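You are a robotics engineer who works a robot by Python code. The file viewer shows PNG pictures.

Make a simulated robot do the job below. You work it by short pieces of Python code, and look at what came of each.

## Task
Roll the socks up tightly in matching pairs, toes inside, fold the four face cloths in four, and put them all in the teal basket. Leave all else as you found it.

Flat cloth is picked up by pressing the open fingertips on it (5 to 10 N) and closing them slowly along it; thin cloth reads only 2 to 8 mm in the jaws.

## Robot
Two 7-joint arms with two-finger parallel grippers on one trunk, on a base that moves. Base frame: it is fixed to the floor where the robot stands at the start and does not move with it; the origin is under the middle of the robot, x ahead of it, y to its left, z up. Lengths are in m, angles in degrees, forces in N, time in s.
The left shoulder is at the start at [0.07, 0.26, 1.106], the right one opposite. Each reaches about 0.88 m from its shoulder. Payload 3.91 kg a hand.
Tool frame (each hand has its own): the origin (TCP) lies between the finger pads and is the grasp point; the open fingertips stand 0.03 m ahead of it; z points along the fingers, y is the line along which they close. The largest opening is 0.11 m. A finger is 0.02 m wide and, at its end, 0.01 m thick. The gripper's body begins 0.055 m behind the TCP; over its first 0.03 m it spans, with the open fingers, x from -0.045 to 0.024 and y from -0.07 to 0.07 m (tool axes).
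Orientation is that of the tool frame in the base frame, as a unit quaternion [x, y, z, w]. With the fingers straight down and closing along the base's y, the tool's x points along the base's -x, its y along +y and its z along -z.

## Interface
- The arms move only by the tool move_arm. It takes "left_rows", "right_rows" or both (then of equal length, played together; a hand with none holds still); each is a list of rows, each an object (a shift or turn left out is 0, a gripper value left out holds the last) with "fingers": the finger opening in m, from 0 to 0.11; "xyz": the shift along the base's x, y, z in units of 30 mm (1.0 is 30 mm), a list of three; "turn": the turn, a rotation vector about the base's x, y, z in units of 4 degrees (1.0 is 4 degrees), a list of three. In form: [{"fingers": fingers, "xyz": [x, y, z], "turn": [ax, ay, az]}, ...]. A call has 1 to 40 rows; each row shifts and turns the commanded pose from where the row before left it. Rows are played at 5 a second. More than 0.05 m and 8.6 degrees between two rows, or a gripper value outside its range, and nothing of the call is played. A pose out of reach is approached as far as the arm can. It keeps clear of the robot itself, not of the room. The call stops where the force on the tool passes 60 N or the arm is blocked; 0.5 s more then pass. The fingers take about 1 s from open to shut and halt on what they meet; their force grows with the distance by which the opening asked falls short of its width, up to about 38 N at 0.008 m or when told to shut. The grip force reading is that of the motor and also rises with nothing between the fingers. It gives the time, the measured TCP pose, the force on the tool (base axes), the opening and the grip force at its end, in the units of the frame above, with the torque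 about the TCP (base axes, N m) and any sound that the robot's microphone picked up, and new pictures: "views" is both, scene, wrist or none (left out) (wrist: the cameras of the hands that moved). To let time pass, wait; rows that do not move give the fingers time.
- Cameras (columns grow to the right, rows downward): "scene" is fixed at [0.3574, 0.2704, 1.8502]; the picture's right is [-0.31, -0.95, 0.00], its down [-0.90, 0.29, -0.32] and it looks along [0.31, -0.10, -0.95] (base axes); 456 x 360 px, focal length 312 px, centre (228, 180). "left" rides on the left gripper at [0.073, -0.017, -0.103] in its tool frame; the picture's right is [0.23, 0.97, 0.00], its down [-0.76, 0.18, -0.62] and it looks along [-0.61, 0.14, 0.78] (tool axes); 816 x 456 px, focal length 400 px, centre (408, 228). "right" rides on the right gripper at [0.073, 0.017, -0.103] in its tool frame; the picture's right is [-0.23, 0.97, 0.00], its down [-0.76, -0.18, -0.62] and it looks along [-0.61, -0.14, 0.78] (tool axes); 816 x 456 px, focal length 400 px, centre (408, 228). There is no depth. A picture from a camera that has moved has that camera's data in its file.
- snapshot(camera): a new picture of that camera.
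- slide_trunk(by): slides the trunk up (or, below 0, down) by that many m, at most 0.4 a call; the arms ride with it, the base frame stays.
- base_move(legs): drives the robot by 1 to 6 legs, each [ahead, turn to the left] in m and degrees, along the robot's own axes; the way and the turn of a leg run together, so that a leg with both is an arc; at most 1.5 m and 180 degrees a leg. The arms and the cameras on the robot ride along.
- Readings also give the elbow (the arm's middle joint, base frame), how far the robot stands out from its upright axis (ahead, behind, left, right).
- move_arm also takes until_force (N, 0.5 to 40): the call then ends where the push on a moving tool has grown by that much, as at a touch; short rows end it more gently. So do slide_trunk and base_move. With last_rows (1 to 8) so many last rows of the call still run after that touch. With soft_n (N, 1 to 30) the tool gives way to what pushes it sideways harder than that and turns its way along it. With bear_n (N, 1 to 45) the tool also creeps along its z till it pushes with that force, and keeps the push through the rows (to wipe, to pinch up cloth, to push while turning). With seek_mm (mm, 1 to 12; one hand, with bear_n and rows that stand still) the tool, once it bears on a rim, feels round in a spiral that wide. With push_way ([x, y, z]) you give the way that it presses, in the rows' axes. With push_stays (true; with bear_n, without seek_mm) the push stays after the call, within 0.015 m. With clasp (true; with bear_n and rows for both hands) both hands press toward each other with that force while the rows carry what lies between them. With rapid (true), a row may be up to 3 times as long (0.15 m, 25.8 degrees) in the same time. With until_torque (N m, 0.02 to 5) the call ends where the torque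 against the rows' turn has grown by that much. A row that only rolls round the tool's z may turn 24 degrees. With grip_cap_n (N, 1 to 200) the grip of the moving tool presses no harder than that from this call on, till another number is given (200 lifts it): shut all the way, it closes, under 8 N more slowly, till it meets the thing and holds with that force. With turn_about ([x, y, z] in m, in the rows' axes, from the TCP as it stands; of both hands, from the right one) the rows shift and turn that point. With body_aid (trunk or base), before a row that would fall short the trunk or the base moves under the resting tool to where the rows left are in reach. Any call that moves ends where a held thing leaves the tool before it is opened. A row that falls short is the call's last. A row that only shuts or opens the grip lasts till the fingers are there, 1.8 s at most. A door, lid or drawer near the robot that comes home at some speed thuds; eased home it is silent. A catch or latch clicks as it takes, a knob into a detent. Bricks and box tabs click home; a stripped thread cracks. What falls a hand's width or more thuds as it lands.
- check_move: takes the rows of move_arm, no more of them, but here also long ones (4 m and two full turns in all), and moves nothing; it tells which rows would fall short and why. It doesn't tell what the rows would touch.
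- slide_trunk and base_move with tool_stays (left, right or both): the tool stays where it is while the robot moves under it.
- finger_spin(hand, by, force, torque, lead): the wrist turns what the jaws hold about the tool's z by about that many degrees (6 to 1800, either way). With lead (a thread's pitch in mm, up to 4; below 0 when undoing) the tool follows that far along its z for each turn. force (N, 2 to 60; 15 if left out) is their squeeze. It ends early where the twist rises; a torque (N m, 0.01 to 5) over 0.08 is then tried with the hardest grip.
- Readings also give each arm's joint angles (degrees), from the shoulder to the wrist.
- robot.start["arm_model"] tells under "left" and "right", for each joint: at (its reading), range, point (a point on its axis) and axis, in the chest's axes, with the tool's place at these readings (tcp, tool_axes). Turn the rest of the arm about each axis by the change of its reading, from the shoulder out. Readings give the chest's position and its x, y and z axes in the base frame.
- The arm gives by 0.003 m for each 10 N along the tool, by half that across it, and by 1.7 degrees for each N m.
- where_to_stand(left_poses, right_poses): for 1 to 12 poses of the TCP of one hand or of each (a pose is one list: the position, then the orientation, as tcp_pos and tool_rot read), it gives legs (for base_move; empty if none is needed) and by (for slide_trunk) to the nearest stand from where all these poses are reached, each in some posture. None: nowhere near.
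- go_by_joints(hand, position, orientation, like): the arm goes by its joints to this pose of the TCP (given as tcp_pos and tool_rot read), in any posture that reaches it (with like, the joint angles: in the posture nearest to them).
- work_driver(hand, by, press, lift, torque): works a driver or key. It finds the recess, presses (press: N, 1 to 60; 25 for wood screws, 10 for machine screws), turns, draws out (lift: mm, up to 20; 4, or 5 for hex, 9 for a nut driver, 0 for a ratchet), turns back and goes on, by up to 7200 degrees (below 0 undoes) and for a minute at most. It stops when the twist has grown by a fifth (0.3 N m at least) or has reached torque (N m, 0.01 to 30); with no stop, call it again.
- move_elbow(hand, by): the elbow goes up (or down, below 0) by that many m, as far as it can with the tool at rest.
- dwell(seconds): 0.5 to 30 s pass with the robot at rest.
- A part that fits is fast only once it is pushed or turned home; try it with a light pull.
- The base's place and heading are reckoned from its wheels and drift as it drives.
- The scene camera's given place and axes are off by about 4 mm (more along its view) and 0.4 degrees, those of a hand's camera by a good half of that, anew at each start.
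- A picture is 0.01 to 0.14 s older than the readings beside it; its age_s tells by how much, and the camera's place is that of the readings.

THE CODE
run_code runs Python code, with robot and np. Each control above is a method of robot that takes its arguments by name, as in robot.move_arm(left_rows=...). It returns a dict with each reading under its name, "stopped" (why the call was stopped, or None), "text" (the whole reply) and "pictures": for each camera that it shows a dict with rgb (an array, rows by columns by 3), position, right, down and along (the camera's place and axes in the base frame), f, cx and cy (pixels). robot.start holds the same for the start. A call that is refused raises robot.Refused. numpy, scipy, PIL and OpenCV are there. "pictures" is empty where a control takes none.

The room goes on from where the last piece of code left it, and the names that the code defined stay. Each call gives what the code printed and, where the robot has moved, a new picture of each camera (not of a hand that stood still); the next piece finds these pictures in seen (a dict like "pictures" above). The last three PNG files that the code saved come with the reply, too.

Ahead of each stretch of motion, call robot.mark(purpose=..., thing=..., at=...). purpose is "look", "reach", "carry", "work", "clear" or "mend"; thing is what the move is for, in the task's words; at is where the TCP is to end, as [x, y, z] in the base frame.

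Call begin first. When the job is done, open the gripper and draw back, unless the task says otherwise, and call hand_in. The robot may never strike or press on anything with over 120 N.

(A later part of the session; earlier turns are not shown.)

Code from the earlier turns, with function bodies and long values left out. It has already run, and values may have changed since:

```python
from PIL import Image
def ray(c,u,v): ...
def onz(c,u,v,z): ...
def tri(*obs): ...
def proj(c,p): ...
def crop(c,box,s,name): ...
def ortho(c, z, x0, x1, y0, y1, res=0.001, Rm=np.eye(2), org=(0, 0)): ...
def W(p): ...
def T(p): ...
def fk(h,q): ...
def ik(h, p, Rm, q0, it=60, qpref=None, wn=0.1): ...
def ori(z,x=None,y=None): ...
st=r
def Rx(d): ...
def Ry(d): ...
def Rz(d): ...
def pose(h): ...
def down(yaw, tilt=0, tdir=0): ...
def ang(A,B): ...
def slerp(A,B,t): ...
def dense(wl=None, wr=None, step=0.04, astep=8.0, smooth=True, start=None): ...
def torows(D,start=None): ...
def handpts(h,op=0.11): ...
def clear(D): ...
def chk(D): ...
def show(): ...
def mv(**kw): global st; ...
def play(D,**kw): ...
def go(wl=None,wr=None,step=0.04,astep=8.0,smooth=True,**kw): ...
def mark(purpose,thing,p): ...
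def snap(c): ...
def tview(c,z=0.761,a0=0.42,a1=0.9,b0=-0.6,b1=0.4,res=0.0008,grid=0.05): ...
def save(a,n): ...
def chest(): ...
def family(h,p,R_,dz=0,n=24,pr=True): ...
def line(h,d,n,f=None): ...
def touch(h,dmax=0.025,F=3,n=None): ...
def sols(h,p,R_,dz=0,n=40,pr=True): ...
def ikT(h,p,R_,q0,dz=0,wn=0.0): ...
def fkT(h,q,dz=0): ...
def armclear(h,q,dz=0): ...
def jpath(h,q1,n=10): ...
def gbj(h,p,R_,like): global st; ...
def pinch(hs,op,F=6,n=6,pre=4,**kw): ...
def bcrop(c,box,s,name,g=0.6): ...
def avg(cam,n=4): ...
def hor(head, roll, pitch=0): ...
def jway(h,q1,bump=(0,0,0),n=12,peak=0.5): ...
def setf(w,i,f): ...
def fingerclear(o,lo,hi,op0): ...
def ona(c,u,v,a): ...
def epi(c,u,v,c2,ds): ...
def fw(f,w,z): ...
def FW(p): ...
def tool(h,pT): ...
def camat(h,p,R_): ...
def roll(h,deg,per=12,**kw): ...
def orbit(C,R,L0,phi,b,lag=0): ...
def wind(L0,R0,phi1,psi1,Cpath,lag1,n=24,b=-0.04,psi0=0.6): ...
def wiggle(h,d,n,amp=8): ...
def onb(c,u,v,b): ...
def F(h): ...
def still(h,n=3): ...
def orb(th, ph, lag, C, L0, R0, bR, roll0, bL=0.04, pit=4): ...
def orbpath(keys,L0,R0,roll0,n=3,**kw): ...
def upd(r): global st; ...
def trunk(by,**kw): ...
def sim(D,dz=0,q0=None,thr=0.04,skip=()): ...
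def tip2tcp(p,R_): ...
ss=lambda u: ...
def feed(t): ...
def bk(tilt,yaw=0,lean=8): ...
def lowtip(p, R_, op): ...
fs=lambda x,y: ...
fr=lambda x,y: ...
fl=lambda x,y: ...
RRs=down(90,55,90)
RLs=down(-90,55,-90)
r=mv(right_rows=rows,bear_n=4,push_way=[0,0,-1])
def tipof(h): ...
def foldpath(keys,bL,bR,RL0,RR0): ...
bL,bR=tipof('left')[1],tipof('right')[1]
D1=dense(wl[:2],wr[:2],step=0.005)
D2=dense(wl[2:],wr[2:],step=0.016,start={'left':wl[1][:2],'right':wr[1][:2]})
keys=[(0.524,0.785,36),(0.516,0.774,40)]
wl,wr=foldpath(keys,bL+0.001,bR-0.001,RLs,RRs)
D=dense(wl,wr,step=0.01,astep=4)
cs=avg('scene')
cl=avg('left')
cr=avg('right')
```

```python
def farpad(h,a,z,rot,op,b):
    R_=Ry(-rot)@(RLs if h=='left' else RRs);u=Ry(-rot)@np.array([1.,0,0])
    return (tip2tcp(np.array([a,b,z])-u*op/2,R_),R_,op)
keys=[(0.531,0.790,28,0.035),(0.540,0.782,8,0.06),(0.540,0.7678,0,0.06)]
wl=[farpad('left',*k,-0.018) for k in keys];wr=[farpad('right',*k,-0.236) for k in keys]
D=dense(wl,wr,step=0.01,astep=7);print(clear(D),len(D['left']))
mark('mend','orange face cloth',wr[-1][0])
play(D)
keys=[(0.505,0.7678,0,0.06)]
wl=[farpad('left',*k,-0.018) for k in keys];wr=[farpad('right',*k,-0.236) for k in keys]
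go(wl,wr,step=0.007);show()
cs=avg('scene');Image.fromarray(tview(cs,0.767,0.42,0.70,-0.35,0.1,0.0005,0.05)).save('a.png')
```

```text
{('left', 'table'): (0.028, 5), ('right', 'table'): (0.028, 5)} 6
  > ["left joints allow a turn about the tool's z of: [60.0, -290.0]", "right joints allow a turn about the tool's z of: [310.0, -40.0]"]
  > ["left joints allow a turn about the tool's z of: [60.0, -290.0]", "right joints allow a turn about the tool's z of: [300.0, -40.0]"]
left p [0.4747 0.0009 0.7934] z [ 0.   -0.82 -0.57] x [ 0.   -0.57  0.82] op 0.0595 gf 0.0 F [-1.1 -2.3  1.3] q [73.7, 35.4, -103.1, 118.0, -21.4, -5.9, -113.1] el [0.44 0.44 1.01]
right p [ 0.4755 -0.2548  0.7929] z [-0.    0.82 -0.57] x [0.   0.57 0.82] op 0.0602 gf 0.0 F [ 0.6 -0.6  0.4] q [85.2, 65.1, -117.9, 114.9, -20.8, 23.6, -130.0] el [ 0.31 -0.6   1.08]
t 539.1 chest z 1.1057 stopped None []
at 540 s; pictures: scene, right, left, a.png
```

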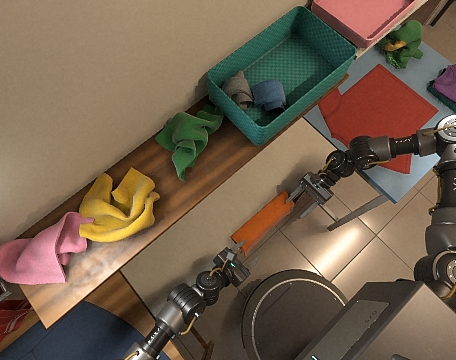

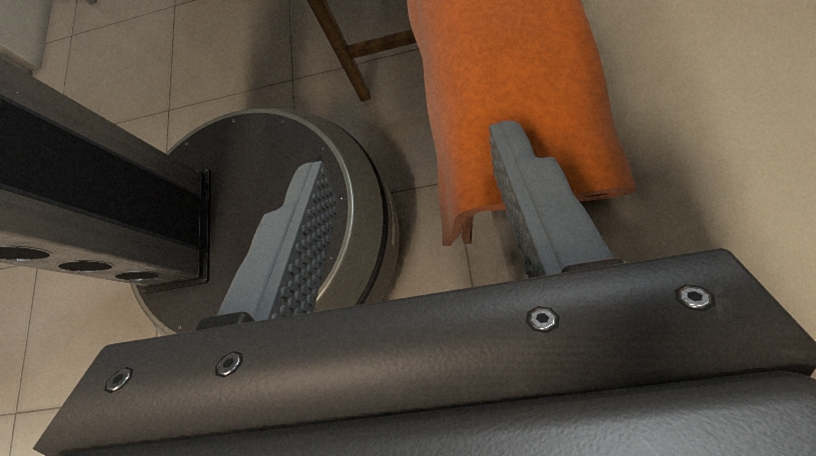

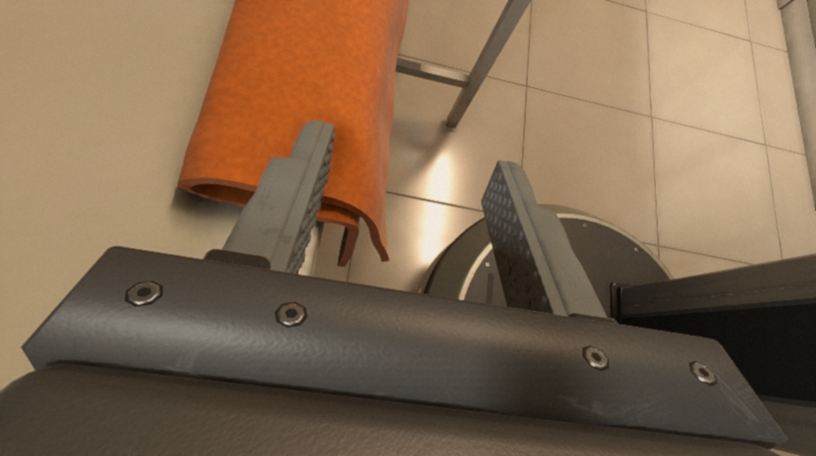

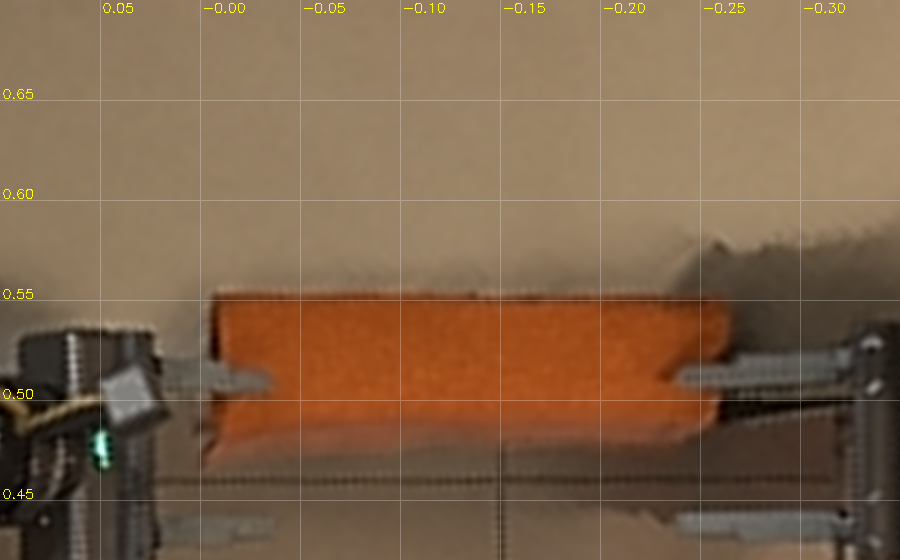

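```python
keys=[(0.590,0.7665,-10,0.06)]
D=dense([farpad('left',*k,-0.018) for k in keys],[farpad('right',*k,-0.236) for k in keys],step=0.009,smooth=False)
mark('mend','orange face cloth',D['right'][-1][0])
mv(left_rows=[{},{},{}],right_rows=[{},{},{}],bear_n=3,push_way=[0,0,-1]);show()
```

```text
> ["left joints allow a turn about the tool's z of: [60.0, -290.0]", "right joints allow a turn about the tool's z of: [300.0, -40.0]"]
left p [0.4749 0.001  0.7926] z [ 0.   -0.82 -0.57] x [-0.   -0.57  0.82] op 0.0595 gf 0.1 F [-1.  -1.8  2. ] q [73.6, 35.4, -103.1, 117.8, -21.3, -5.8, -113.3] el [0.44 0.44 1.01]
right p [ 0.4754 -0.2544  0.7916] z [-0.    0.82 -0.57] x [0.   0.57 0.82] op 0.0602 gf 0.0 F [ 0.3 -0.8  1.4] q [85.0, 65.0, -117.9, 114.8, -20.6, 23.6, -130.1] el [ 0.31 -0.6   1.07]
t 540.4 chest z 1.1057 stopped None []
at 540 s; pictures: scene
```

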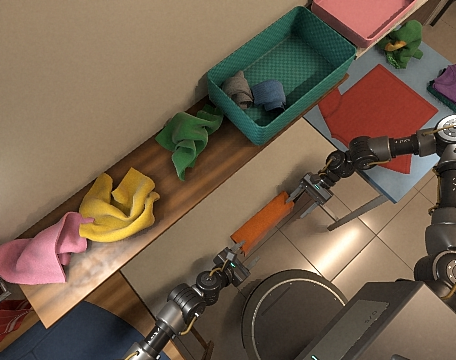

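```python
keys=[(0.520,0.767,-6,0.06),(0.590,0.767,-8,0.06)]
D=dense([farpad('left',*k,-0.018) for k in keys],[farpad('right',*k,-0.236) for k in keys],step=0.008,astep=3,smooth=False)
play(D,bear_n=3,push_way=[0,0,-1]);show()
cs=avg('scene');Image.fromarray(tview(cs,0.767,0.42,0.70,-0.35,0.1,0.0005,0.05)).save('a.png')
```

```text
> ["left joints allow a turn about the tool's z of: [80.0, -300.0]", "right joints allow a turn about the tool's z of: [310.0, -60.0]"]
left p [0.5632 0.0005 0.7962] z [-0.08 -0.82 -0.57] x [ 0.11 -0.57  0.81] op 0.0595 gf 0.0 F [-1.3 -1.7  3.1] q [77.0, 30.0, -100.7, 96.9, -26.2, 15.6, -108.8] el [0.46 0.41 1.02]
right p [ 0.5626 -0.2555  0.795 ] z [-0.08  0.82 -0.57] x [0.11 0.57 0.81] op 0.0598 gf 0.0 F [-1.1 -0.4  3.8] q [85.8, 53.8, -114.8, 94.5, -25.0, 39.0, -123.9] el [ 0.37 -0.56  1.07]
t 544.1 chest z 1.1057 stopped None []
at 544 s; pictures: scene, right, left, a.png
```

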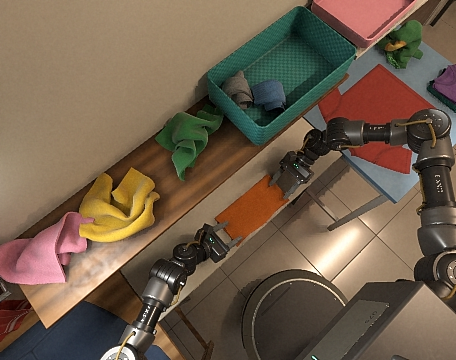

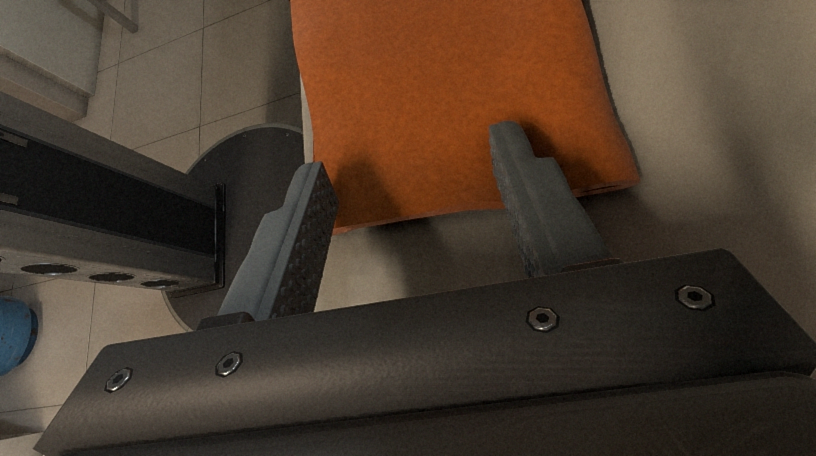

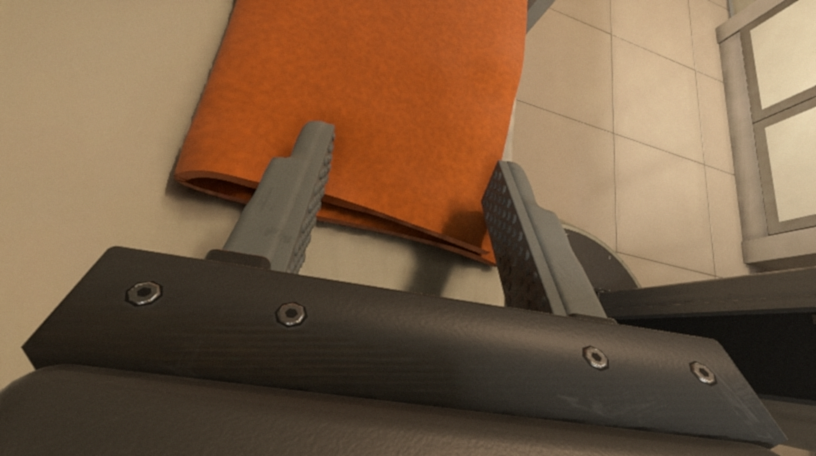

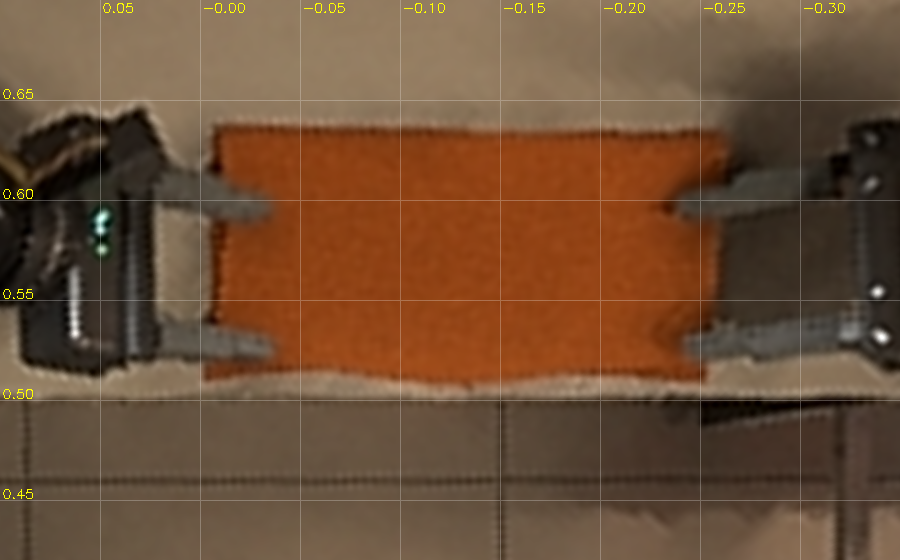

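```python
R2=down(0,15,0);Z2=0.7662
pL,RL_=pose('left');pR,RR_=pose('right')
c2=np.array([0.570,-0.232,Z2]);p2=tip2tcp(c2,R2)
wl=[(pL+[0,0.005,0.025],RL_,None),((0.51,0.10,0.87),RLs,None),((0.47,0.16,0.92),RLs,None)]
wr=[(pR+[0,0,0.025],RR_,None),(p2+[0,-0.005,0.04],slerp(RR_,R2,0.6),0.028),(p2+[0,0,0.015],R2,0.028)]
D=dense(wl,wr,step=0.02);print(clear(D));sim(D)
mark('reach','orange face cloth',p2)
play(D);show()
cr=avg('right');Image.fromarray(tview(cr,Z2,0.49,0.66,-0.31,-0.14,0.0002,0.01)).save('a.png')
```

```text
{}
left q [  91.   63.  -98.  129.  -33.   17. -108.] el [0.33 0.57 1.1 ] err 0.0 margin 15 {'table': (0.026, 0)}
right q [ 101.   31. -114.  116.  -67.  -15.   -8.] el [ 0.46 -0.45  1.16] err 0.0 margin 17 {'table': (0.014, 13)}
  > ["left joints allow a turn about the tool's z of: [60.0, -280.0]", "right joints allow a turn about the tool's z of: [180.0, -170.0]"]
left p [0.4706 0.1608 0.9191] z [ 0.   -0.81 -0.58] x [ 0.   -0.58  0.81] op 0.0595 gf 0.0 F [-0.9 -1.9  0.5] q [91.0, 62.9, -97.7, 129.3, -33.3, 16.7, -107.5] el [0.33 0.57 1.1 ]
right p [ 0.5723 -0.232   0.8124] z [ 0.26  0.   -0.97] x [ 0.97 -0.01  0.26] op 0.0279 gf 0.0 F [ 0.2 -0.1  0.3] q [101.3, 31.7, -114.7, 116.2, -66.8, -14.3, -7.3] el [ 0.46 -0.45  1.16]
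t 547.4 chest z 1.1032 stopped None []
at 547 s; pictures: scene, right, left, a.png
```

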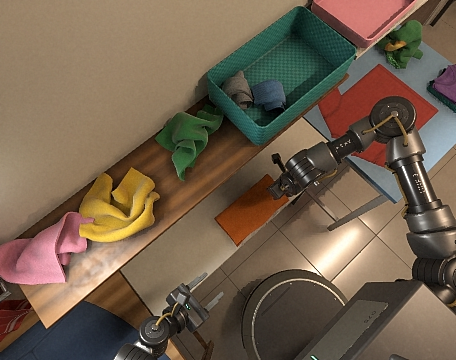

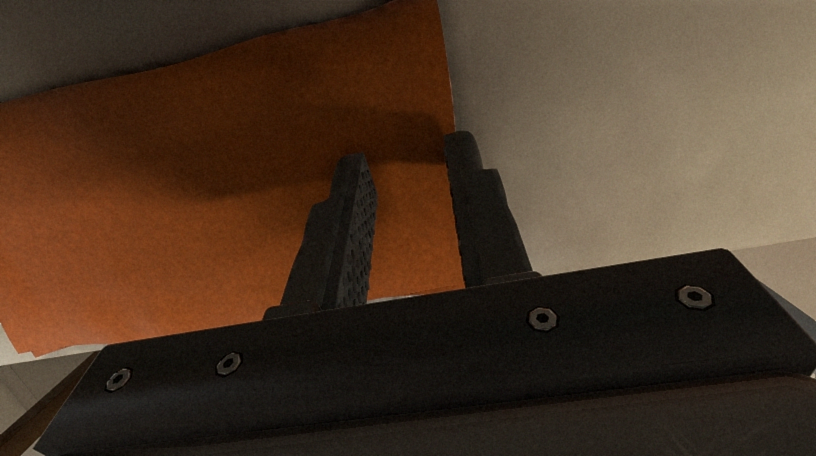

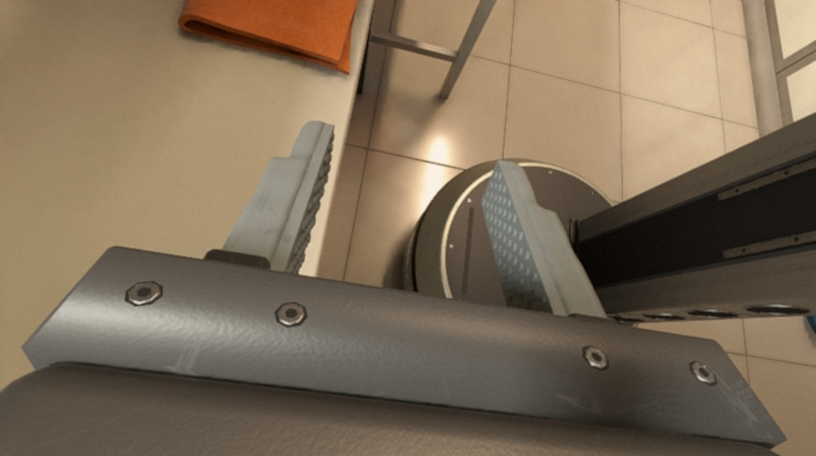

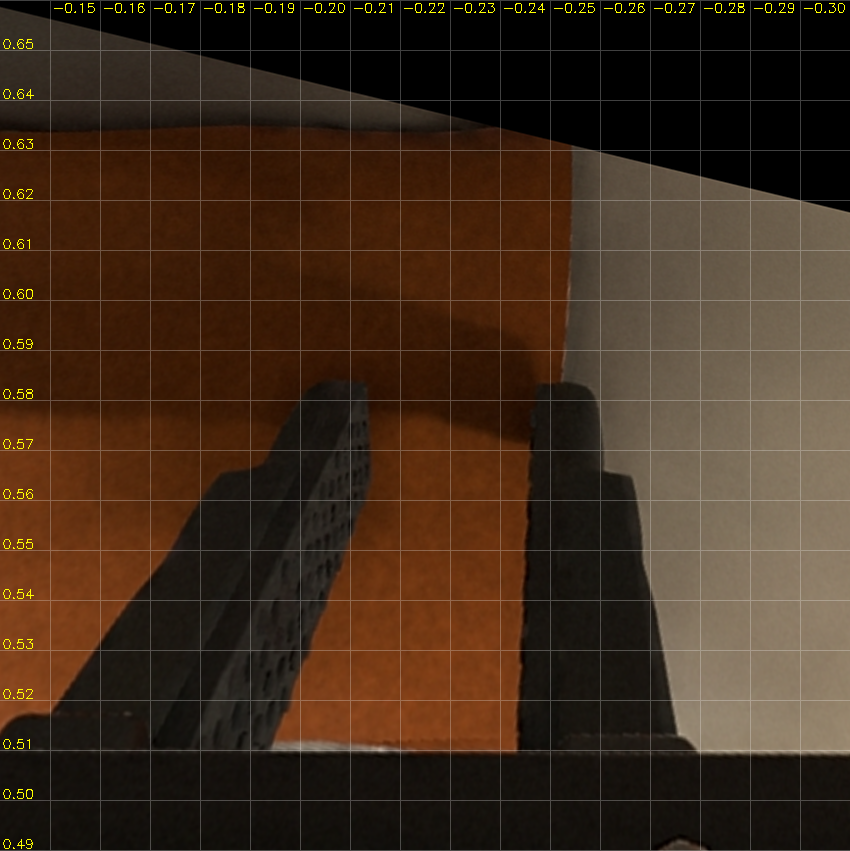

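```python
p2=tip2tcp((0.571,-0.230,Z2+0.003),R2)
go(None,[(p2,R2,0.028)],step=0.006)
mark('work','orange face cloth',p2)
pinch(('right',),0.028,F=7,n=5,pre=3);show();print(tipof('right'))
t0=tipof('right')
go(None,[(tip2tcp(t0+[0,0.006,0.02],R2),R2,None),(tip2tcp(t0+[0,0.035,0.055],R2),R2,None)],step=0.014);show()
cl=avg('left');bcrop(cl,(100,0,420,120),3,'l.png',0.7)
cs=avg('scene');Image.fromarray(tview(cs,0.767,0.42,0.70,-0.35,0.1,0.0005,0.05)).save('a.png')
```

```text
> ["right joints allow a turn about the tool's z of: [180.0, -170.0]"]
  > ["right joints allow a turn about the tool's z of: [180.0, -170.0]"]
left p [0.4703 0.1605 0.9191] z [ 0.   -0.82 -0.58] x [ 0.   -0.58  0.82] op 0.0595 gf 0.1 F [-1.  -2.2  0.9] q [91.0, 62.8, -97.8, 129.2, -33.3, 16.8, -107.5] el [0.33 0.57 1.1 ]
right p [ 0.5727 -0.2295  0.7971] z [ 0.26  0.   -0.97] x [0.97 0.01 0.26] op 0.0037 gf 38.1 F [-0.1 -0.1  7.4] q [99.2, 31.0, -115.1, 115.0, -66.0, -16.1, -8.6] el [ 0.47 -0.44  1.14]
t 551.2 chest z 1.1033 stopped None []
[ 0.5708 -0.2295  0.7655]
  > ["right joints allow a turn about the tool's z of: [170.0, -170.0]"]
left p [0.4709 0.1603 0.919 ] z [ 0.   -0.81 -0.58] x [ 0.   -0.58  0.81] op 0.0595 gf 0.1 F [-0.8 -1.7  0.5] q [91.0, 62.8, -97.8, 129.2, -33.3, 16.8, -107.5] el [0.33 0.57 1.1 ]
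right p [ 0.5731 -0.1943  0.8496] z [ 0.26 -0.   -0.97] x [ 0.97 -0.    0.26] op 0.0037 gf 37.8 F [-0.1 -0.7  0. ] q [104.7, 26.2, -111.1, 116.3, -71.0, -9.5, -1.1] el [ 0.47 -0.41  1.18]
t 552.7 chest z 1.1032 stopped None []
at 553 s; pictures: scene, right, l.png, a.png
```

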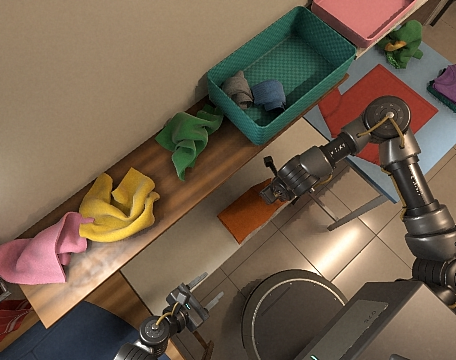

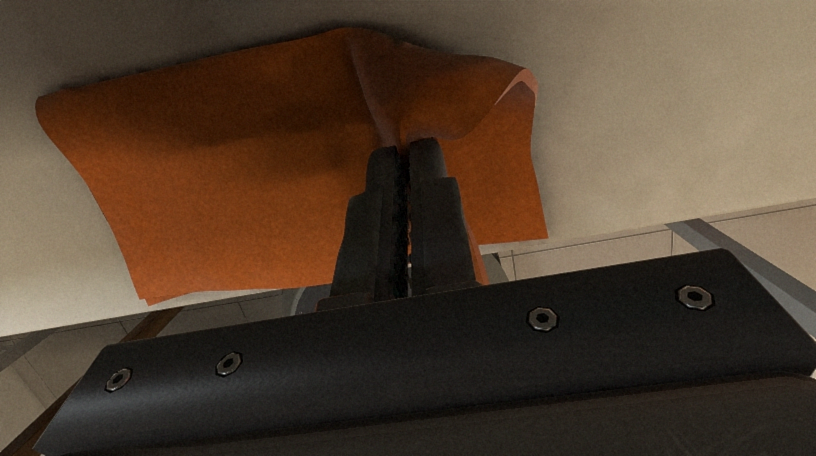

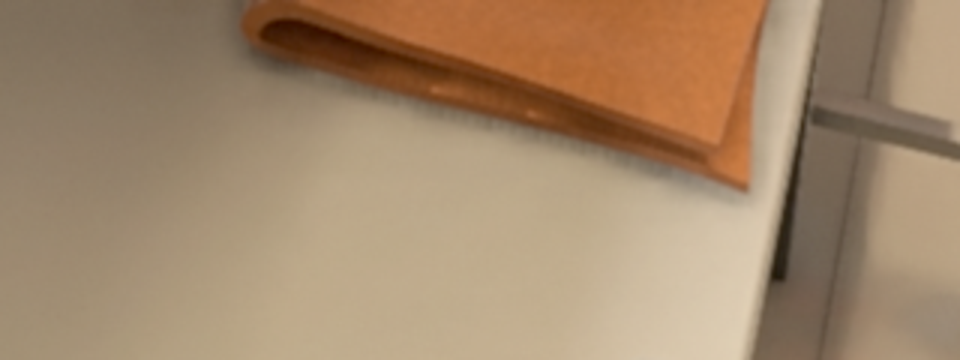

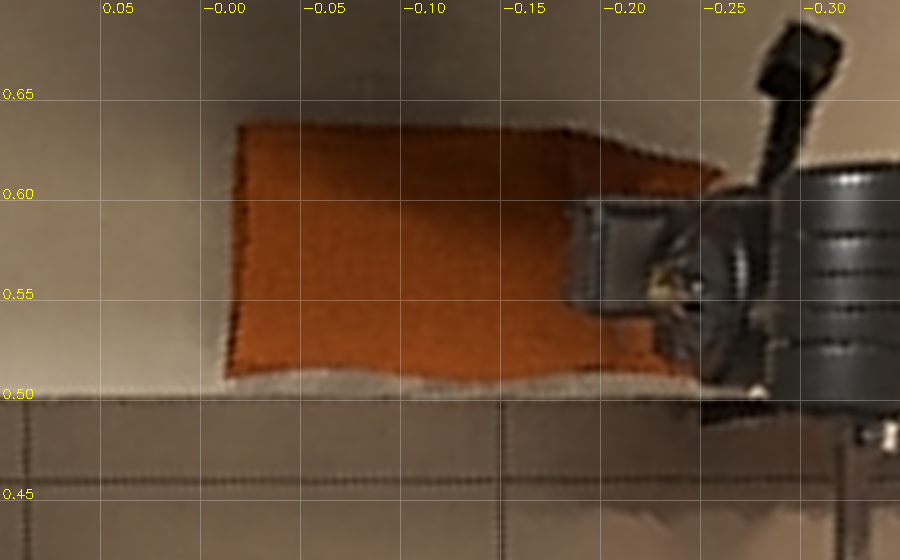

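```python
mark('mend','orange face cloth',tip2tcp(t0,R2))
go(None,[(tip2tcp(t0+[0,0.004,0.018],R2),R2,None),(tip2tcp(t0+[0,0,0.0015],R2),R2,None)],step=0.014)
mv(right_rows=[{'fingers':0.0},{'fingers':0.008},{'fingers':0.016},{'fingers':0.024},{'fingers':0.030},{'fingers':0.030}],bear_n=3,push_way=[0,0,-1])
mv(right_rows=line('right',(0,0,0.03),3));show()
cr=avg('right');Image.fromarray(tview(cr,Z2,0.49,0.66,-0.31,-0.02,0.0003,0.01)).save('b.png')
cs=avg('scene');Image.fromarray(tview(cs,0.767,0.42,0.70,-0.35,0.1,0.0005,0.05)).save('a.png')
```

```text
> ["right joints allow a turn about the tool's z of: [180.0, -170.0]"]
  > ["right joints allow a turn about the tool's z of: [180.0, -170.0]"]
  > ["right joints allow a turn about the tool's z of: [180.0, -170.0]"]
left p [0.4708 0.1603 0.9189] z [ 0.   -0.81 -0.58] x [ 0.   -0.58  0.81] op 0.0595 gf 0.1 F [-0.9 -1.5  0.6] q [91.1, 62.8, -97.7, 129.2, -33.3, 16.8, -107.4] el [0.33 0.57 1.1 ]
right p [ 0.5722 -0.2302  0.8276] z [ 0.26  0.   -0.97] x [0.97 0.   0.26] op 0.0303 gf 0.1 F [-0.2 -0.4 -0.1] q [102.9, 31.6, -113.6, 117.0, -68.4, -12.4, -6.8] el [ 0.46 -0.45  1.17]
t 557.5 chest z 1.1025 stopped None []
at 558 s; pictures: scene, right, b.png, a.png
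```

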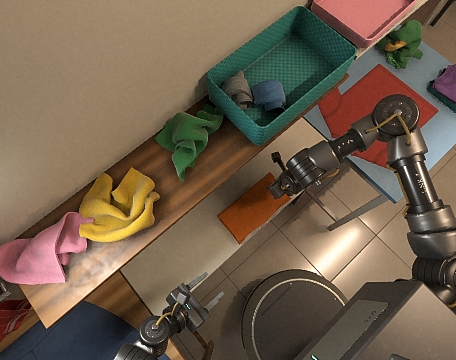

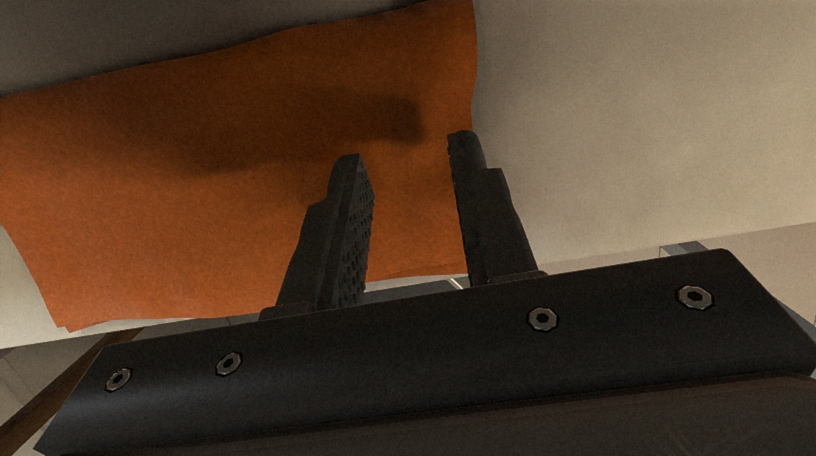

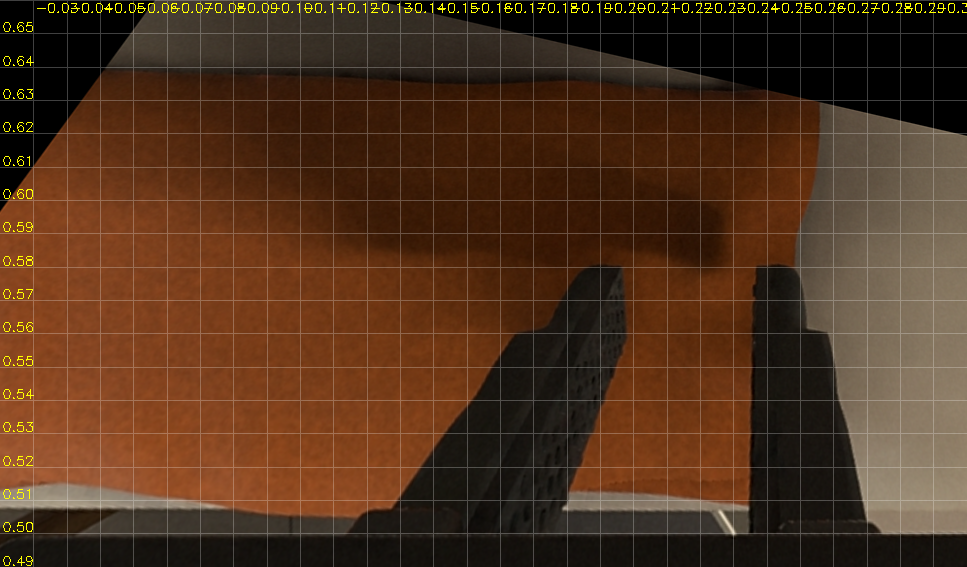

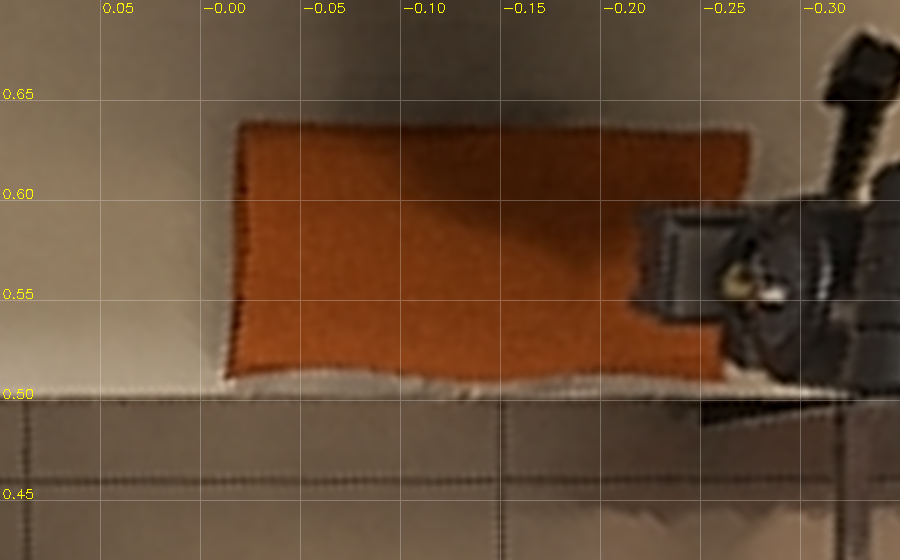

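```python
q=np.array(st['right_joint angles']);p,R_,pts=fkT('right',q);print(p,[np.round(x,3) for x in pts]);print(np.linalg.norm(p-pts[5]))
def edge(h,hd,phi):
    # pads flat (phi=0), fingers yawed inward by hd from +a, camera toward robot/inside; then rolled about b by phi (90 = cloth hangs straight)
    s=1 if h=='right' else -1
    z=np.array([np.cos(np.radians(hd)),s*np.sin(np.radians(hd)),0]);x=np.array([-np.sin(np.radians(hd)),s*np.cos(np.radians(hd)),0])
    return Ry(phi)@np.c_[x,np.cross(z,x),z]
print(edge('right',60,90).round(2),edge('right',60,0).round(2))
for hd,phi,p in [(60,15,(0.475,-0.15,0.77)),(60,45,(0.46,-0.15,0.87)),(60,80,(0.44,-0.15,0.97)),(60,90,(0.66,-0.15,0.86))]:
    print(hd,phi,p);sols('right',p,edge('right',hd,phi),n=15)
```

```text
[ 0.5717 -0.2305  0.8273] [array([ 0.13 , -0.2  ,  1.103]), array([ 0.13 , -0.272,  1.103]), array([ 0.224, -0.332,  1.124]), array([ 0.461, -0.446,  1.166]), array([ 0.52 , -0.233,  1.088]), array([ 0.523, -0.231,  1.011]), array([ 0.537, -0.231,  0.958])]
0.1900009254143532
[[-0.    1.    0.  ]
 [ 0.5   0.    0.87]
 [ 0.87  0.   -0.5 ]] [[-0.87  0.    0.5 ]
 [ 0.5   0.    0.87]
 [ 0.    1.    0.  ]]
60 15 (0.475, -0.15, 0.77)
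   [ -1.  43. -29. 120. -24.   2. 138.] elbow [ 0.15 -0.52  0.81] margin 24
   [ 12.  52. -53. 120.  -4.   3. 142.] elbow [ 0.2  -0.56  0.86] margin 24
   [ 32.  57. -84. 120.  15.   3. 145.] elbow [ 0.26 -0.57  0.91] margin 24
   [  49.   56. -109.  120.   29.    2.  148.] elbow [ 0.3  -0.57  0.94] margin 24
60 45 (0.46, -0.15, 0.87)
   [  13.   25.    5.  139.  -84.   -8. -160.] elbow [ 0.24 -0.44  0.78] margin 0
   [  36.   61.  -56.  138.  -25.  -12. -164.] elbow [ 0.26 -0.59  0.95] margin 6
   [  78.   63. -116.  138.    5.  -12. -167.] elbow [ 0.32 -0.6   1.05] margin 5
60 80 (0.44, -0.15, 0.97)
   [  62.   59.  -51.  141.  -49.    8. -103.] elbow [ 0.33 -0.59  1.02] margin 3
   [  73.   62.  -66.  141.  -41.    7. -104.] elbow [ 0.33 -0.59  1.05] margin 3
   [  88.   64.  -88.  141.  -31.    7. -105.] elbow [ 0.32 -0.6   1.1 ] margin 3
   [ 106.   63. -112.  140.  -19.    6. -107.] elbow [ 0.33 -0.59  1.15] margin 4
   [ 127.   53. -146.  140.    1.    6. -109.] elbow [ 0.34 -0.57  1.23] margin 1
   [ -51.  128.   31.  140.    4.    6. -110.] elbow [ 0.34 -0.56  1.24] margin 4
   [ -43.  147.    4.  141.   33.    7. -113.] elbow [ 0.37 -0.48  1.31] margin 0
60 90 (0.66, -0.15, 0.86)
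   [  62.   33.  -50.   75.  -72.   21. -145.] elbow [ 0.43 -0.46  0.97] margin 12
   [  73.   39.  -77.   80.  -49.   32. -132.] elbow [ 0.43 -0.48  1.02] margin 35
   [  87.   40. -107.   84.  -21.   38. -117.] elbow [ 0.44 -0.49  1.08] margin 40
   [  96.   36. -128.   85.    1.   39. -105.] elbow [ 0.45 -0.48  1.12] margin 19
at 558 s; pictures: none, as the robot has not moved
```

```python
def eg(h,hd,phi):  # as edge(), camera on the outer/under side
    return edge(h,hd,phi)@Rz(180)
def gp(h,hd,phi,g):
    # TCP for grip point g (centre of pad 0.018 ahead of TCP)
    R_=eg(h,hd,phi);return (np.array(g,float)-0.018*R_[:,2],R_)
keysA=[(15,0.486,0.768),(35,0.475,0.83),(60,0.46,0.93),(75,0.45,0.985),(80,0.52,0.93),(80,0.66,0.85),(70,0.60,0.885),(45,0.53,0.84),(20,0.486,0.78)]
for hd in (50,):
  for b in (-0.05,-0.15,-0.25,-0.33):
    w=[gp('right',hd,ph,(a,b,z)) for ph,a,z in keysA]
    S=sols('right',*w[0],n=12,pr=False);q0=max(S,key=lambda s:s[2])[0]
    D=dense(None,w[1:],step=0.02,start={'right':w[0]})
    print(hd,b,q0.round(0),clear(D));sim(D,q0={'right':q0})
```

```text
50 -0.05 [  44.   41. -109.  124.   42.  -22.  -45.] {('right', 'table'): (0.021, 34), ('right', 'shelf'): (0.023, 20)}
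right q [  62.   35. -132.  127.   57.  -28.  -37.] el [ 0.4  -0.47  0.93] err 0.0021 margin 0 {'table': (0.011, 35), 'shelf': (0.012, 23), 'bFront': (0.029, 23)}
50 -0.15 [  51.   55. -119.  124.   43.   -9.  -38.] {('right', 'table'): (0.021, 34), ('right', 'shelf'): (0.023, 20)}
right q [  68.   50. -140.  128.   53.  -13.  -31.] el [ 0.36 -0.55  0.98] err 0.005 margin 0 {'table': (0.011, 35), 'shelf': (0.018, 22), 'bFront': (0.037, 23)}
50 -0.25 [  51.   69. -115.  120.   37.    7.  -30.] {('right', 'table'): (0.021, 34), ('right', 'shelf'): (0.023, 20)}
right q [  51.   72. -111.  123.   29.    4.  -25.] el [ 0.24 -0.62  1.  ] err 0.0 margin 4 {'table': (0.011, 35), 'shelf': (0.023, 20)}
50 -0.33 [-21.  49.   6. 112. -33.  21. -41.] {('right', 'table'): (0.021, 34), ('right', 'blue'): (0.017, 35), ('right', 'shelf'): (0.023, 20)}
right q [-66. 108.  -6. 119.  47.  16. -15.] el [ 0.25 -0.63  1.12] err 0.0498 margin 0 {'table': (0.018, 0), 'blue': (0.022, 0), 'shelf': (0.021, 23)}
at 558 s; pictures: none, as the robot has not moved
```

```python
def presspose(a,b,yaw,tilt,z):
    R_=down(yaw,tilt,yaw);return (tip2tcp((a,b,z),R_),R_)
k0=presspose(0.573,-0.1415,-1,22,Z2)
w=[(k0[0]+[0,-0.03,0.03],k0[1],0.10),(k0[0]+[0,0,0.02],k0[1],0.10),(k0[0]+[0,0,0.004],k0[1],0.10)]
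D0=dense(None,w,step=0.02)
rot=[presspose(*k,Z2)+(0.10,) for k in [(0.595,-0.16,12,28),(0.622,-0.20,42,38),(0.622,-0.24,68,45),(0.603,-0.265,90,48)]]
D1=dense(None,rot,step=0.012,astep=4.5,start={'right':k0});print(len(D1['right']),clear(D1));q=sim(D0);sim(D1,q0=q)
mark('reach','orange face cloth',k0[0]);play(D0)
mark('work','orange face cloth',rot[-1][0])
mv(right_rows=[{},{},{},{}],bear_n=5,push_way=[0,0,-1]);show();print(tipof('right'))
```

```text
22 {}
right q [  99.   16. -114.  115.  -70.  -23.    9.] el [ 0.5  -0.35  1.15] err 0.0 margin 13 {'table': (0.004, 5)}
right q [  92.   51. -120.   90.  -26.   36. -129.] el [ 0.39 -0.55  1.1 ] err 0.0 margin 16 {'table': (0.0, 0)}
  > ["right joints allow a turn about the tool's z of: [160.0, -180.0]"]
  > ["right joints allow a turn about the tool's z of: [160.0, -180.0]"]
left p [0.4707 0.1604 0.919 ] z [ 0.   -0.81 -0.58] x [ 0.   -0.58  0.81] op 0.0595 gf 0.1 F [-0.5 -1.5  0.4] q [91.1, 62.8, -97.7, 129.2, -33.3, 16.8, -107.5] el [0.33 0.57 1.1 ]
right p [ 0.5711 -0.1414  0.7982] z [ 0.37 -0.01 -0.93] x [ 0.93 -0.02  0.37] op 0.1 gf 0.1 F [-0.1 -1.2  2.9] q [98.4, 16.1, -114.4, 115.0, -70.1, -23.5, 8.6] el [ 0.5  -0.35  1.14]
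t 560.1 chest z 1.1029 stopped None []
[ 0.5731 -0.1415  0.7666]
at 560 s; pictures: scene, right
```

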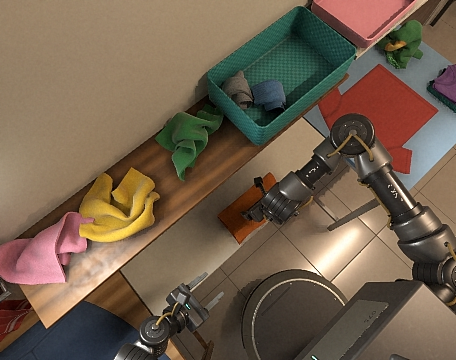

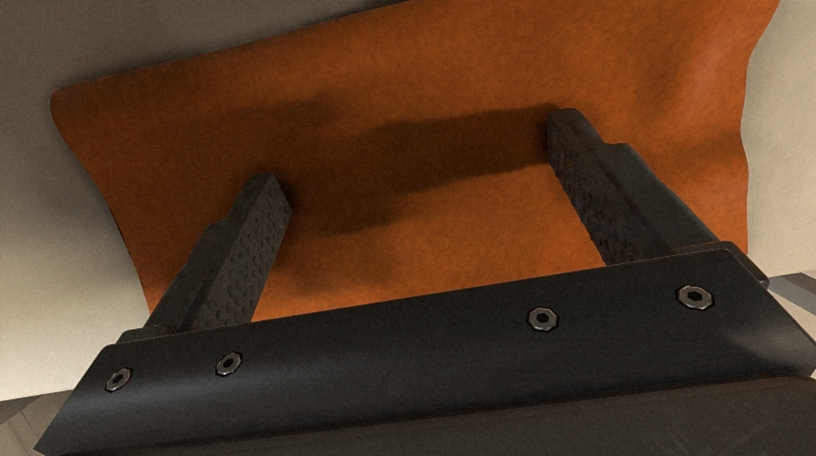

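```python
D1=dense(None,rot,step=0.012,astep=4.5)
play(D1,bear_n=5,push_way=[0,0,-1]);show();print(tipof('right'))
cs=avg('scene');Image.fromarray(tview(cs,0.767,0.42,0.76,-0.45,0.0,0.0005,0.05)).save('a.png')
cr=avg('right');Image.fromarray(tview(cr,Z2,0.44,0.76,-0.36,-0.14,0.0004,0.02)).save('b.png')
```

```text
> ["right joints allow a turn about the tool's z of: [320.0, -50.0]"]
left p [0.4706 0.1606 0.919 ] z [ 0.   -0.82 -0.58] x [ 0.   -0.58  0.82] op 0.0595 gf 0.1 F [-0.6 -2.   0.7] q [91.1, 62.8, -97.7, 129.2, -33.3, 16.8, -107.5] el [0.33 0.57 1.1 ]
right p [ 0.604  -0.2801  0.793 ] z [ 0.    0.75 -0.66] x [-0.    0.66  0.75] op 0.1 gf 0.0 F [ 1.1 -0.   4.6] q [90.1, 51.6, -117.4, 89.4, -27.7, 36.4, -130.3] el [ 0.39 -0.55  1.09]
t 565.0 chest z 1.1029 stopped None []
[ 0.6041 -0.2643  0.7656]
at 565 s; pictures: scene, right, a.png, b.png
```

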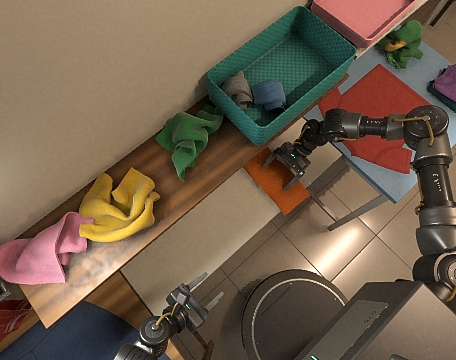

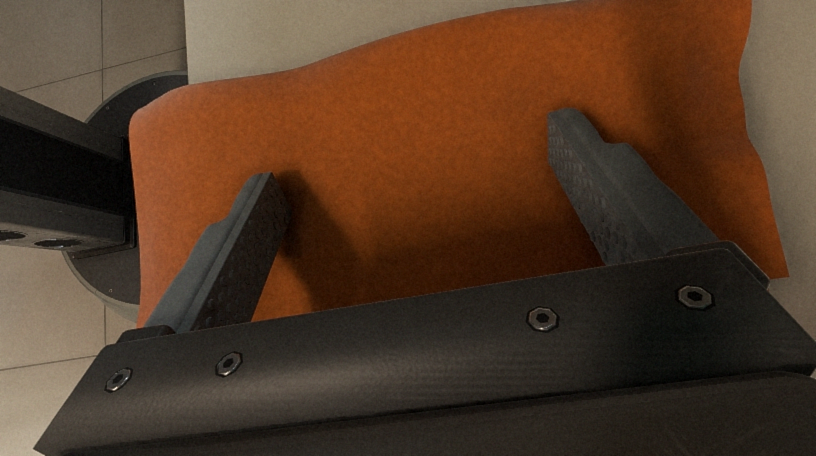

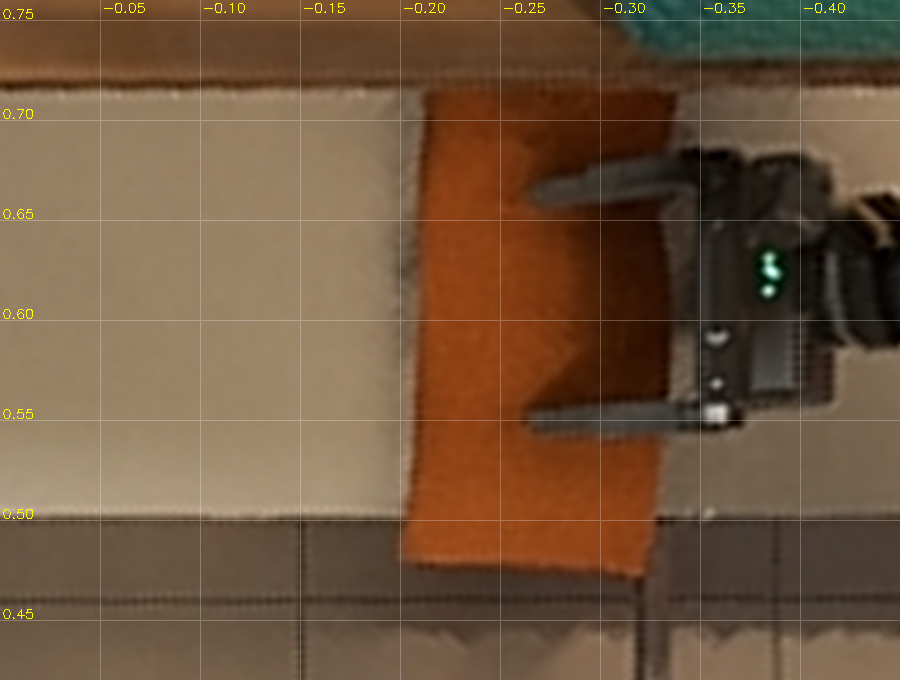

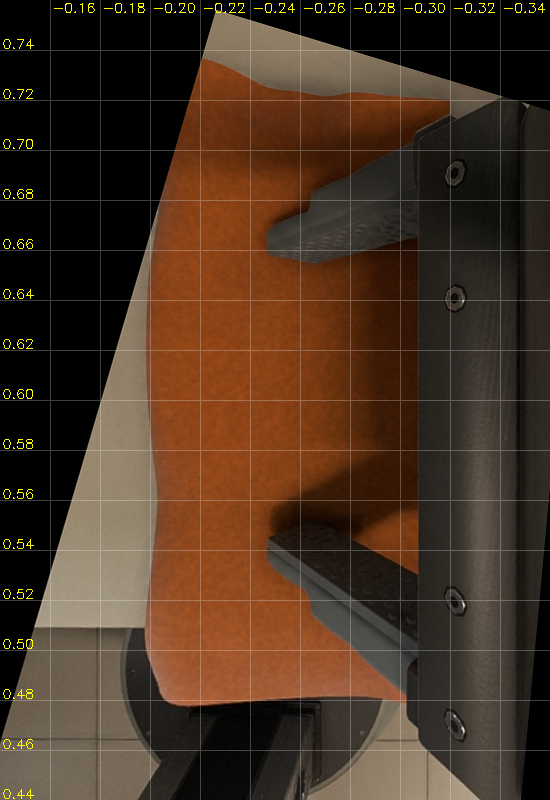

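```python
HD=50
p,R_=pose('right');g=np.array([0.4875,-0.263,0.7615]);Rg=Rz(-2.5)@eg('right',HD,8);pg=g-0.018*Rg[:,2]
w=[(p+[0,0,0.03],R_,0.10),((0.51,-0.31,0.84),slerp(R_,Rg,0.4),0.055),(pg-0.055*Rg[:,2]+[0,0,0.025],slerp(R_,Rg,0.85),0.055),(pg-0.04*Rg[:,2],Rg,0.055)]
D=dense(None,w,step=0.025);chk(D);sim(D)
D2=dense(None,[(pg,Rg,0.055)],step=0.01,start={'right':w[-1][:2]});print(clear(D2))
for pt in [(0.01,0,0.03),(-0.01,0,0.03),(0.024,0,-0.055),(0.073,0.017,-0.103)]:print((pg+Rg@np.array(pt)).round(3))
```

```text
rows 17 clear {('right', 'table'): (0.013, 8), ('right', 'blue'): (0.018, 14)} | every row is in reach
right q [  39.   73. -110.  117.   44.   16.  -36.] el [ 0.21 -0.63  0.99] err 0.0 margin 27 {'table': (0.013, 8), 'blue': (0.018, 14)}
{('right', 'table'): (0.023, 3)}
[ 0.503 -0.261  0.759]
[ 0.488 -0.247  0.761]
[ 0.456 -0.333  0.765]
[ 0.457 -0.401  0.748]
at 565 s; pictures: scene
```

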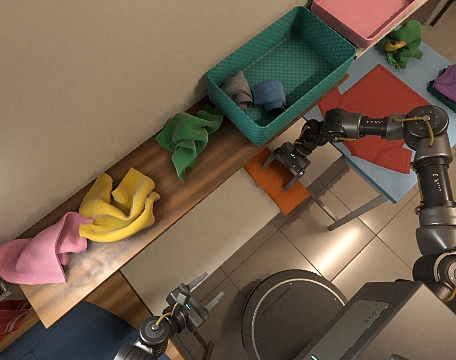

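```python
g=np.array([0.485,-0.263,0.7605]);pg=g-0.018*Rg[:,2]
w=[(p+[0,0,0.03],R_,0.10),((0.50,-0.31,0.845),slerp(R_,Rg,0.4),0.055),(pg-0.055*Rg[:,2]+[0,0,0.025],slerp(R_,Rg,0.85),0.055),(pg-0.04*Rg[:,2],Rg,0.055)]
mark('reach','orange face cloth',pg)
go(None,w,step=0.025);show()
cr=avg('right');bcrop(cr,(200,0,616,330),2,'r.png',0.7)
```

```text
> ["right joints allow a turn about the tool's z of: [210.0, -130.0]"]
left p [0.4708 0.1602 0.919 ] z [-0.   -0.81 -0.58] x [ 0.   -0.58  0.81] op 0.0595 gf 0.1 F [-0.9 -2.   0.4] q [91.1, 62.8, -97.7, 129.3, -33.3, 16.8, -107.4] el [0.33 0.57 1.1 ]
right p [ 0.4449 -0.3072  0.7628] z [ 0.66  0.74 -0.08] x [ 0.74 -0.67 -0.11] op 0.0551 gf 0.0 F [ 0.7 -0.4 -1.2] q [39.4, 72.6, -111.6, 116.3, 45.4, 17.4, -35.7] el [ 0.21 -0.62  0.99]
t 568.9 chest z 1.1025 stopped None []
at 569 s; pictures: scene, right, r.png
```

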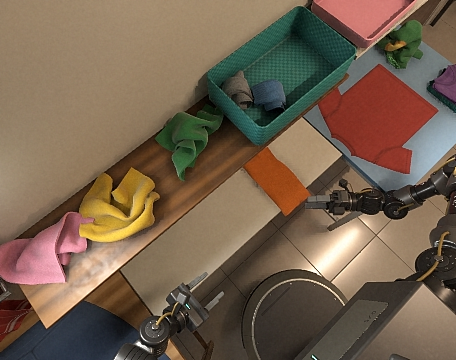

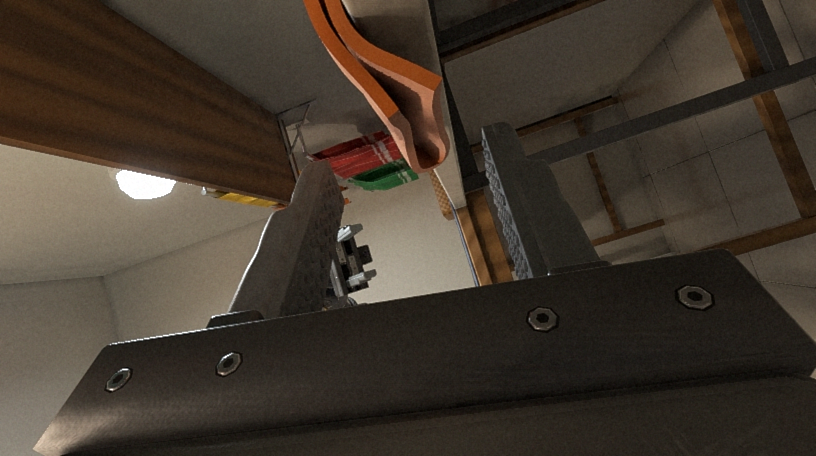

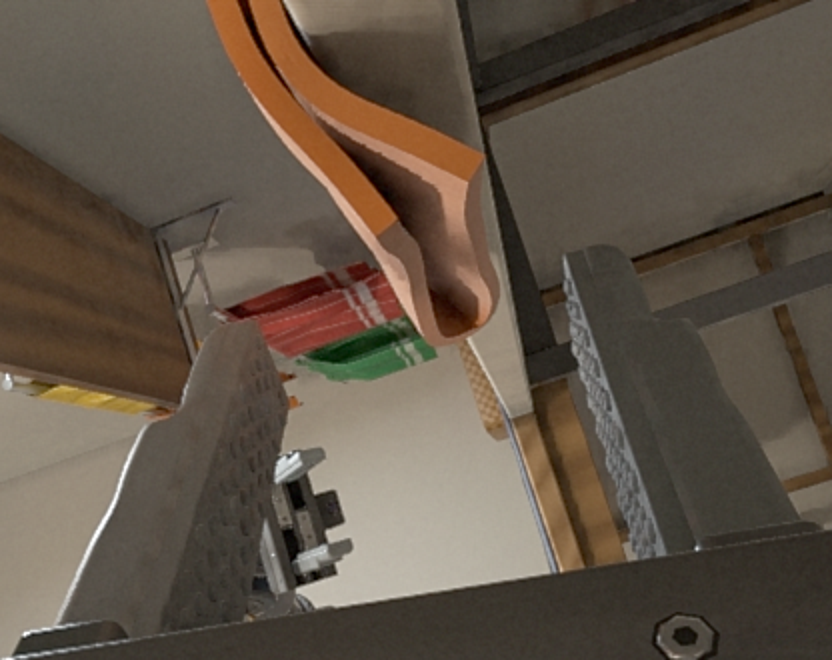

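```python
for uv,b in [((398,112),-0.322),((442,77),-0.322),((411,138),-0.265),((437,112),-0.265),((432,169),-0.203)]:print(uv,onb(cr,*uv,b).round(4))
print('table edge',onb(cr,357,25,-0.322).round(4))
```

```text
(398, 112) [ 0.47   -0.322   0.7556]
(442, 77) [ 0.475  -0.322   0.7408]
(411, 138) [ 0.4793 -0.265   0.7583]
(437, 112) [ 0.486  -0.265   0.7444]
(432, 169) [ 0.477  -0.203   0.7566]
table edge [ 0.4991 -0.322   0.7592]
at 569 s; pictures: none, as the robot has not moved
```

```python
Rg=Rz(-2.5)@eg('right',HD,-8);g=np.array([0.483,-0.263,0.7545]);pg=g-0.018*Rg[:,2]
D=dense(None,[(pg,Rg,0.05)],step=0.012,astep=5);print(clear(D));sim(D)
for f in (0.035,0.022,0.012,0.0):D['right'].append([pg,Rg,f])
mark('work','orange face cloth',pg)
play(D);show()
cr=avg('right');bcrop(cr,(200,0,616,330),2,'r.png',0.7)
```

```text
{('right', 'table'): (0.023, 3)}
right q [  36.   62. -109.  108.   56.   21.  -46.] el [ 0.24 -0.59  0.93] err 0.0 margin 28 {'table': (0.004, 3), 'blue': (0.022, 3)}
  > ["right joints allow a turn about the tool's z of: [220.0, -130.0]"]
left p [0.4704 0.1602 0.9191] z [ 0.   -0.82 -0.58] x [ 0.   -0.58  0.82] op 0.0595 gf 0.0 F [-0.6 -1.8  0.8] q [91.1, 62.8, -97.7, 129.2, -33.3, 16.8, -107.4] el [0.33 0.57 1.1 ]
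right p [ 0.4703 -0.276   0.7537] z [0.67 0.74 0.09] x [ 0.73 -0.68  0.11] op 0.0061 gf 13.4 F [-1.1 -0.5  1.7] q [35.0, 62.4, -108.4, 107.8, 55.4, 21.4, -45.9] el [ 0.24 -0.59  0.93]
t 581.1 chest z 1.1025 stopped None []
at 581 s; pictures: scene, right, r.png
```

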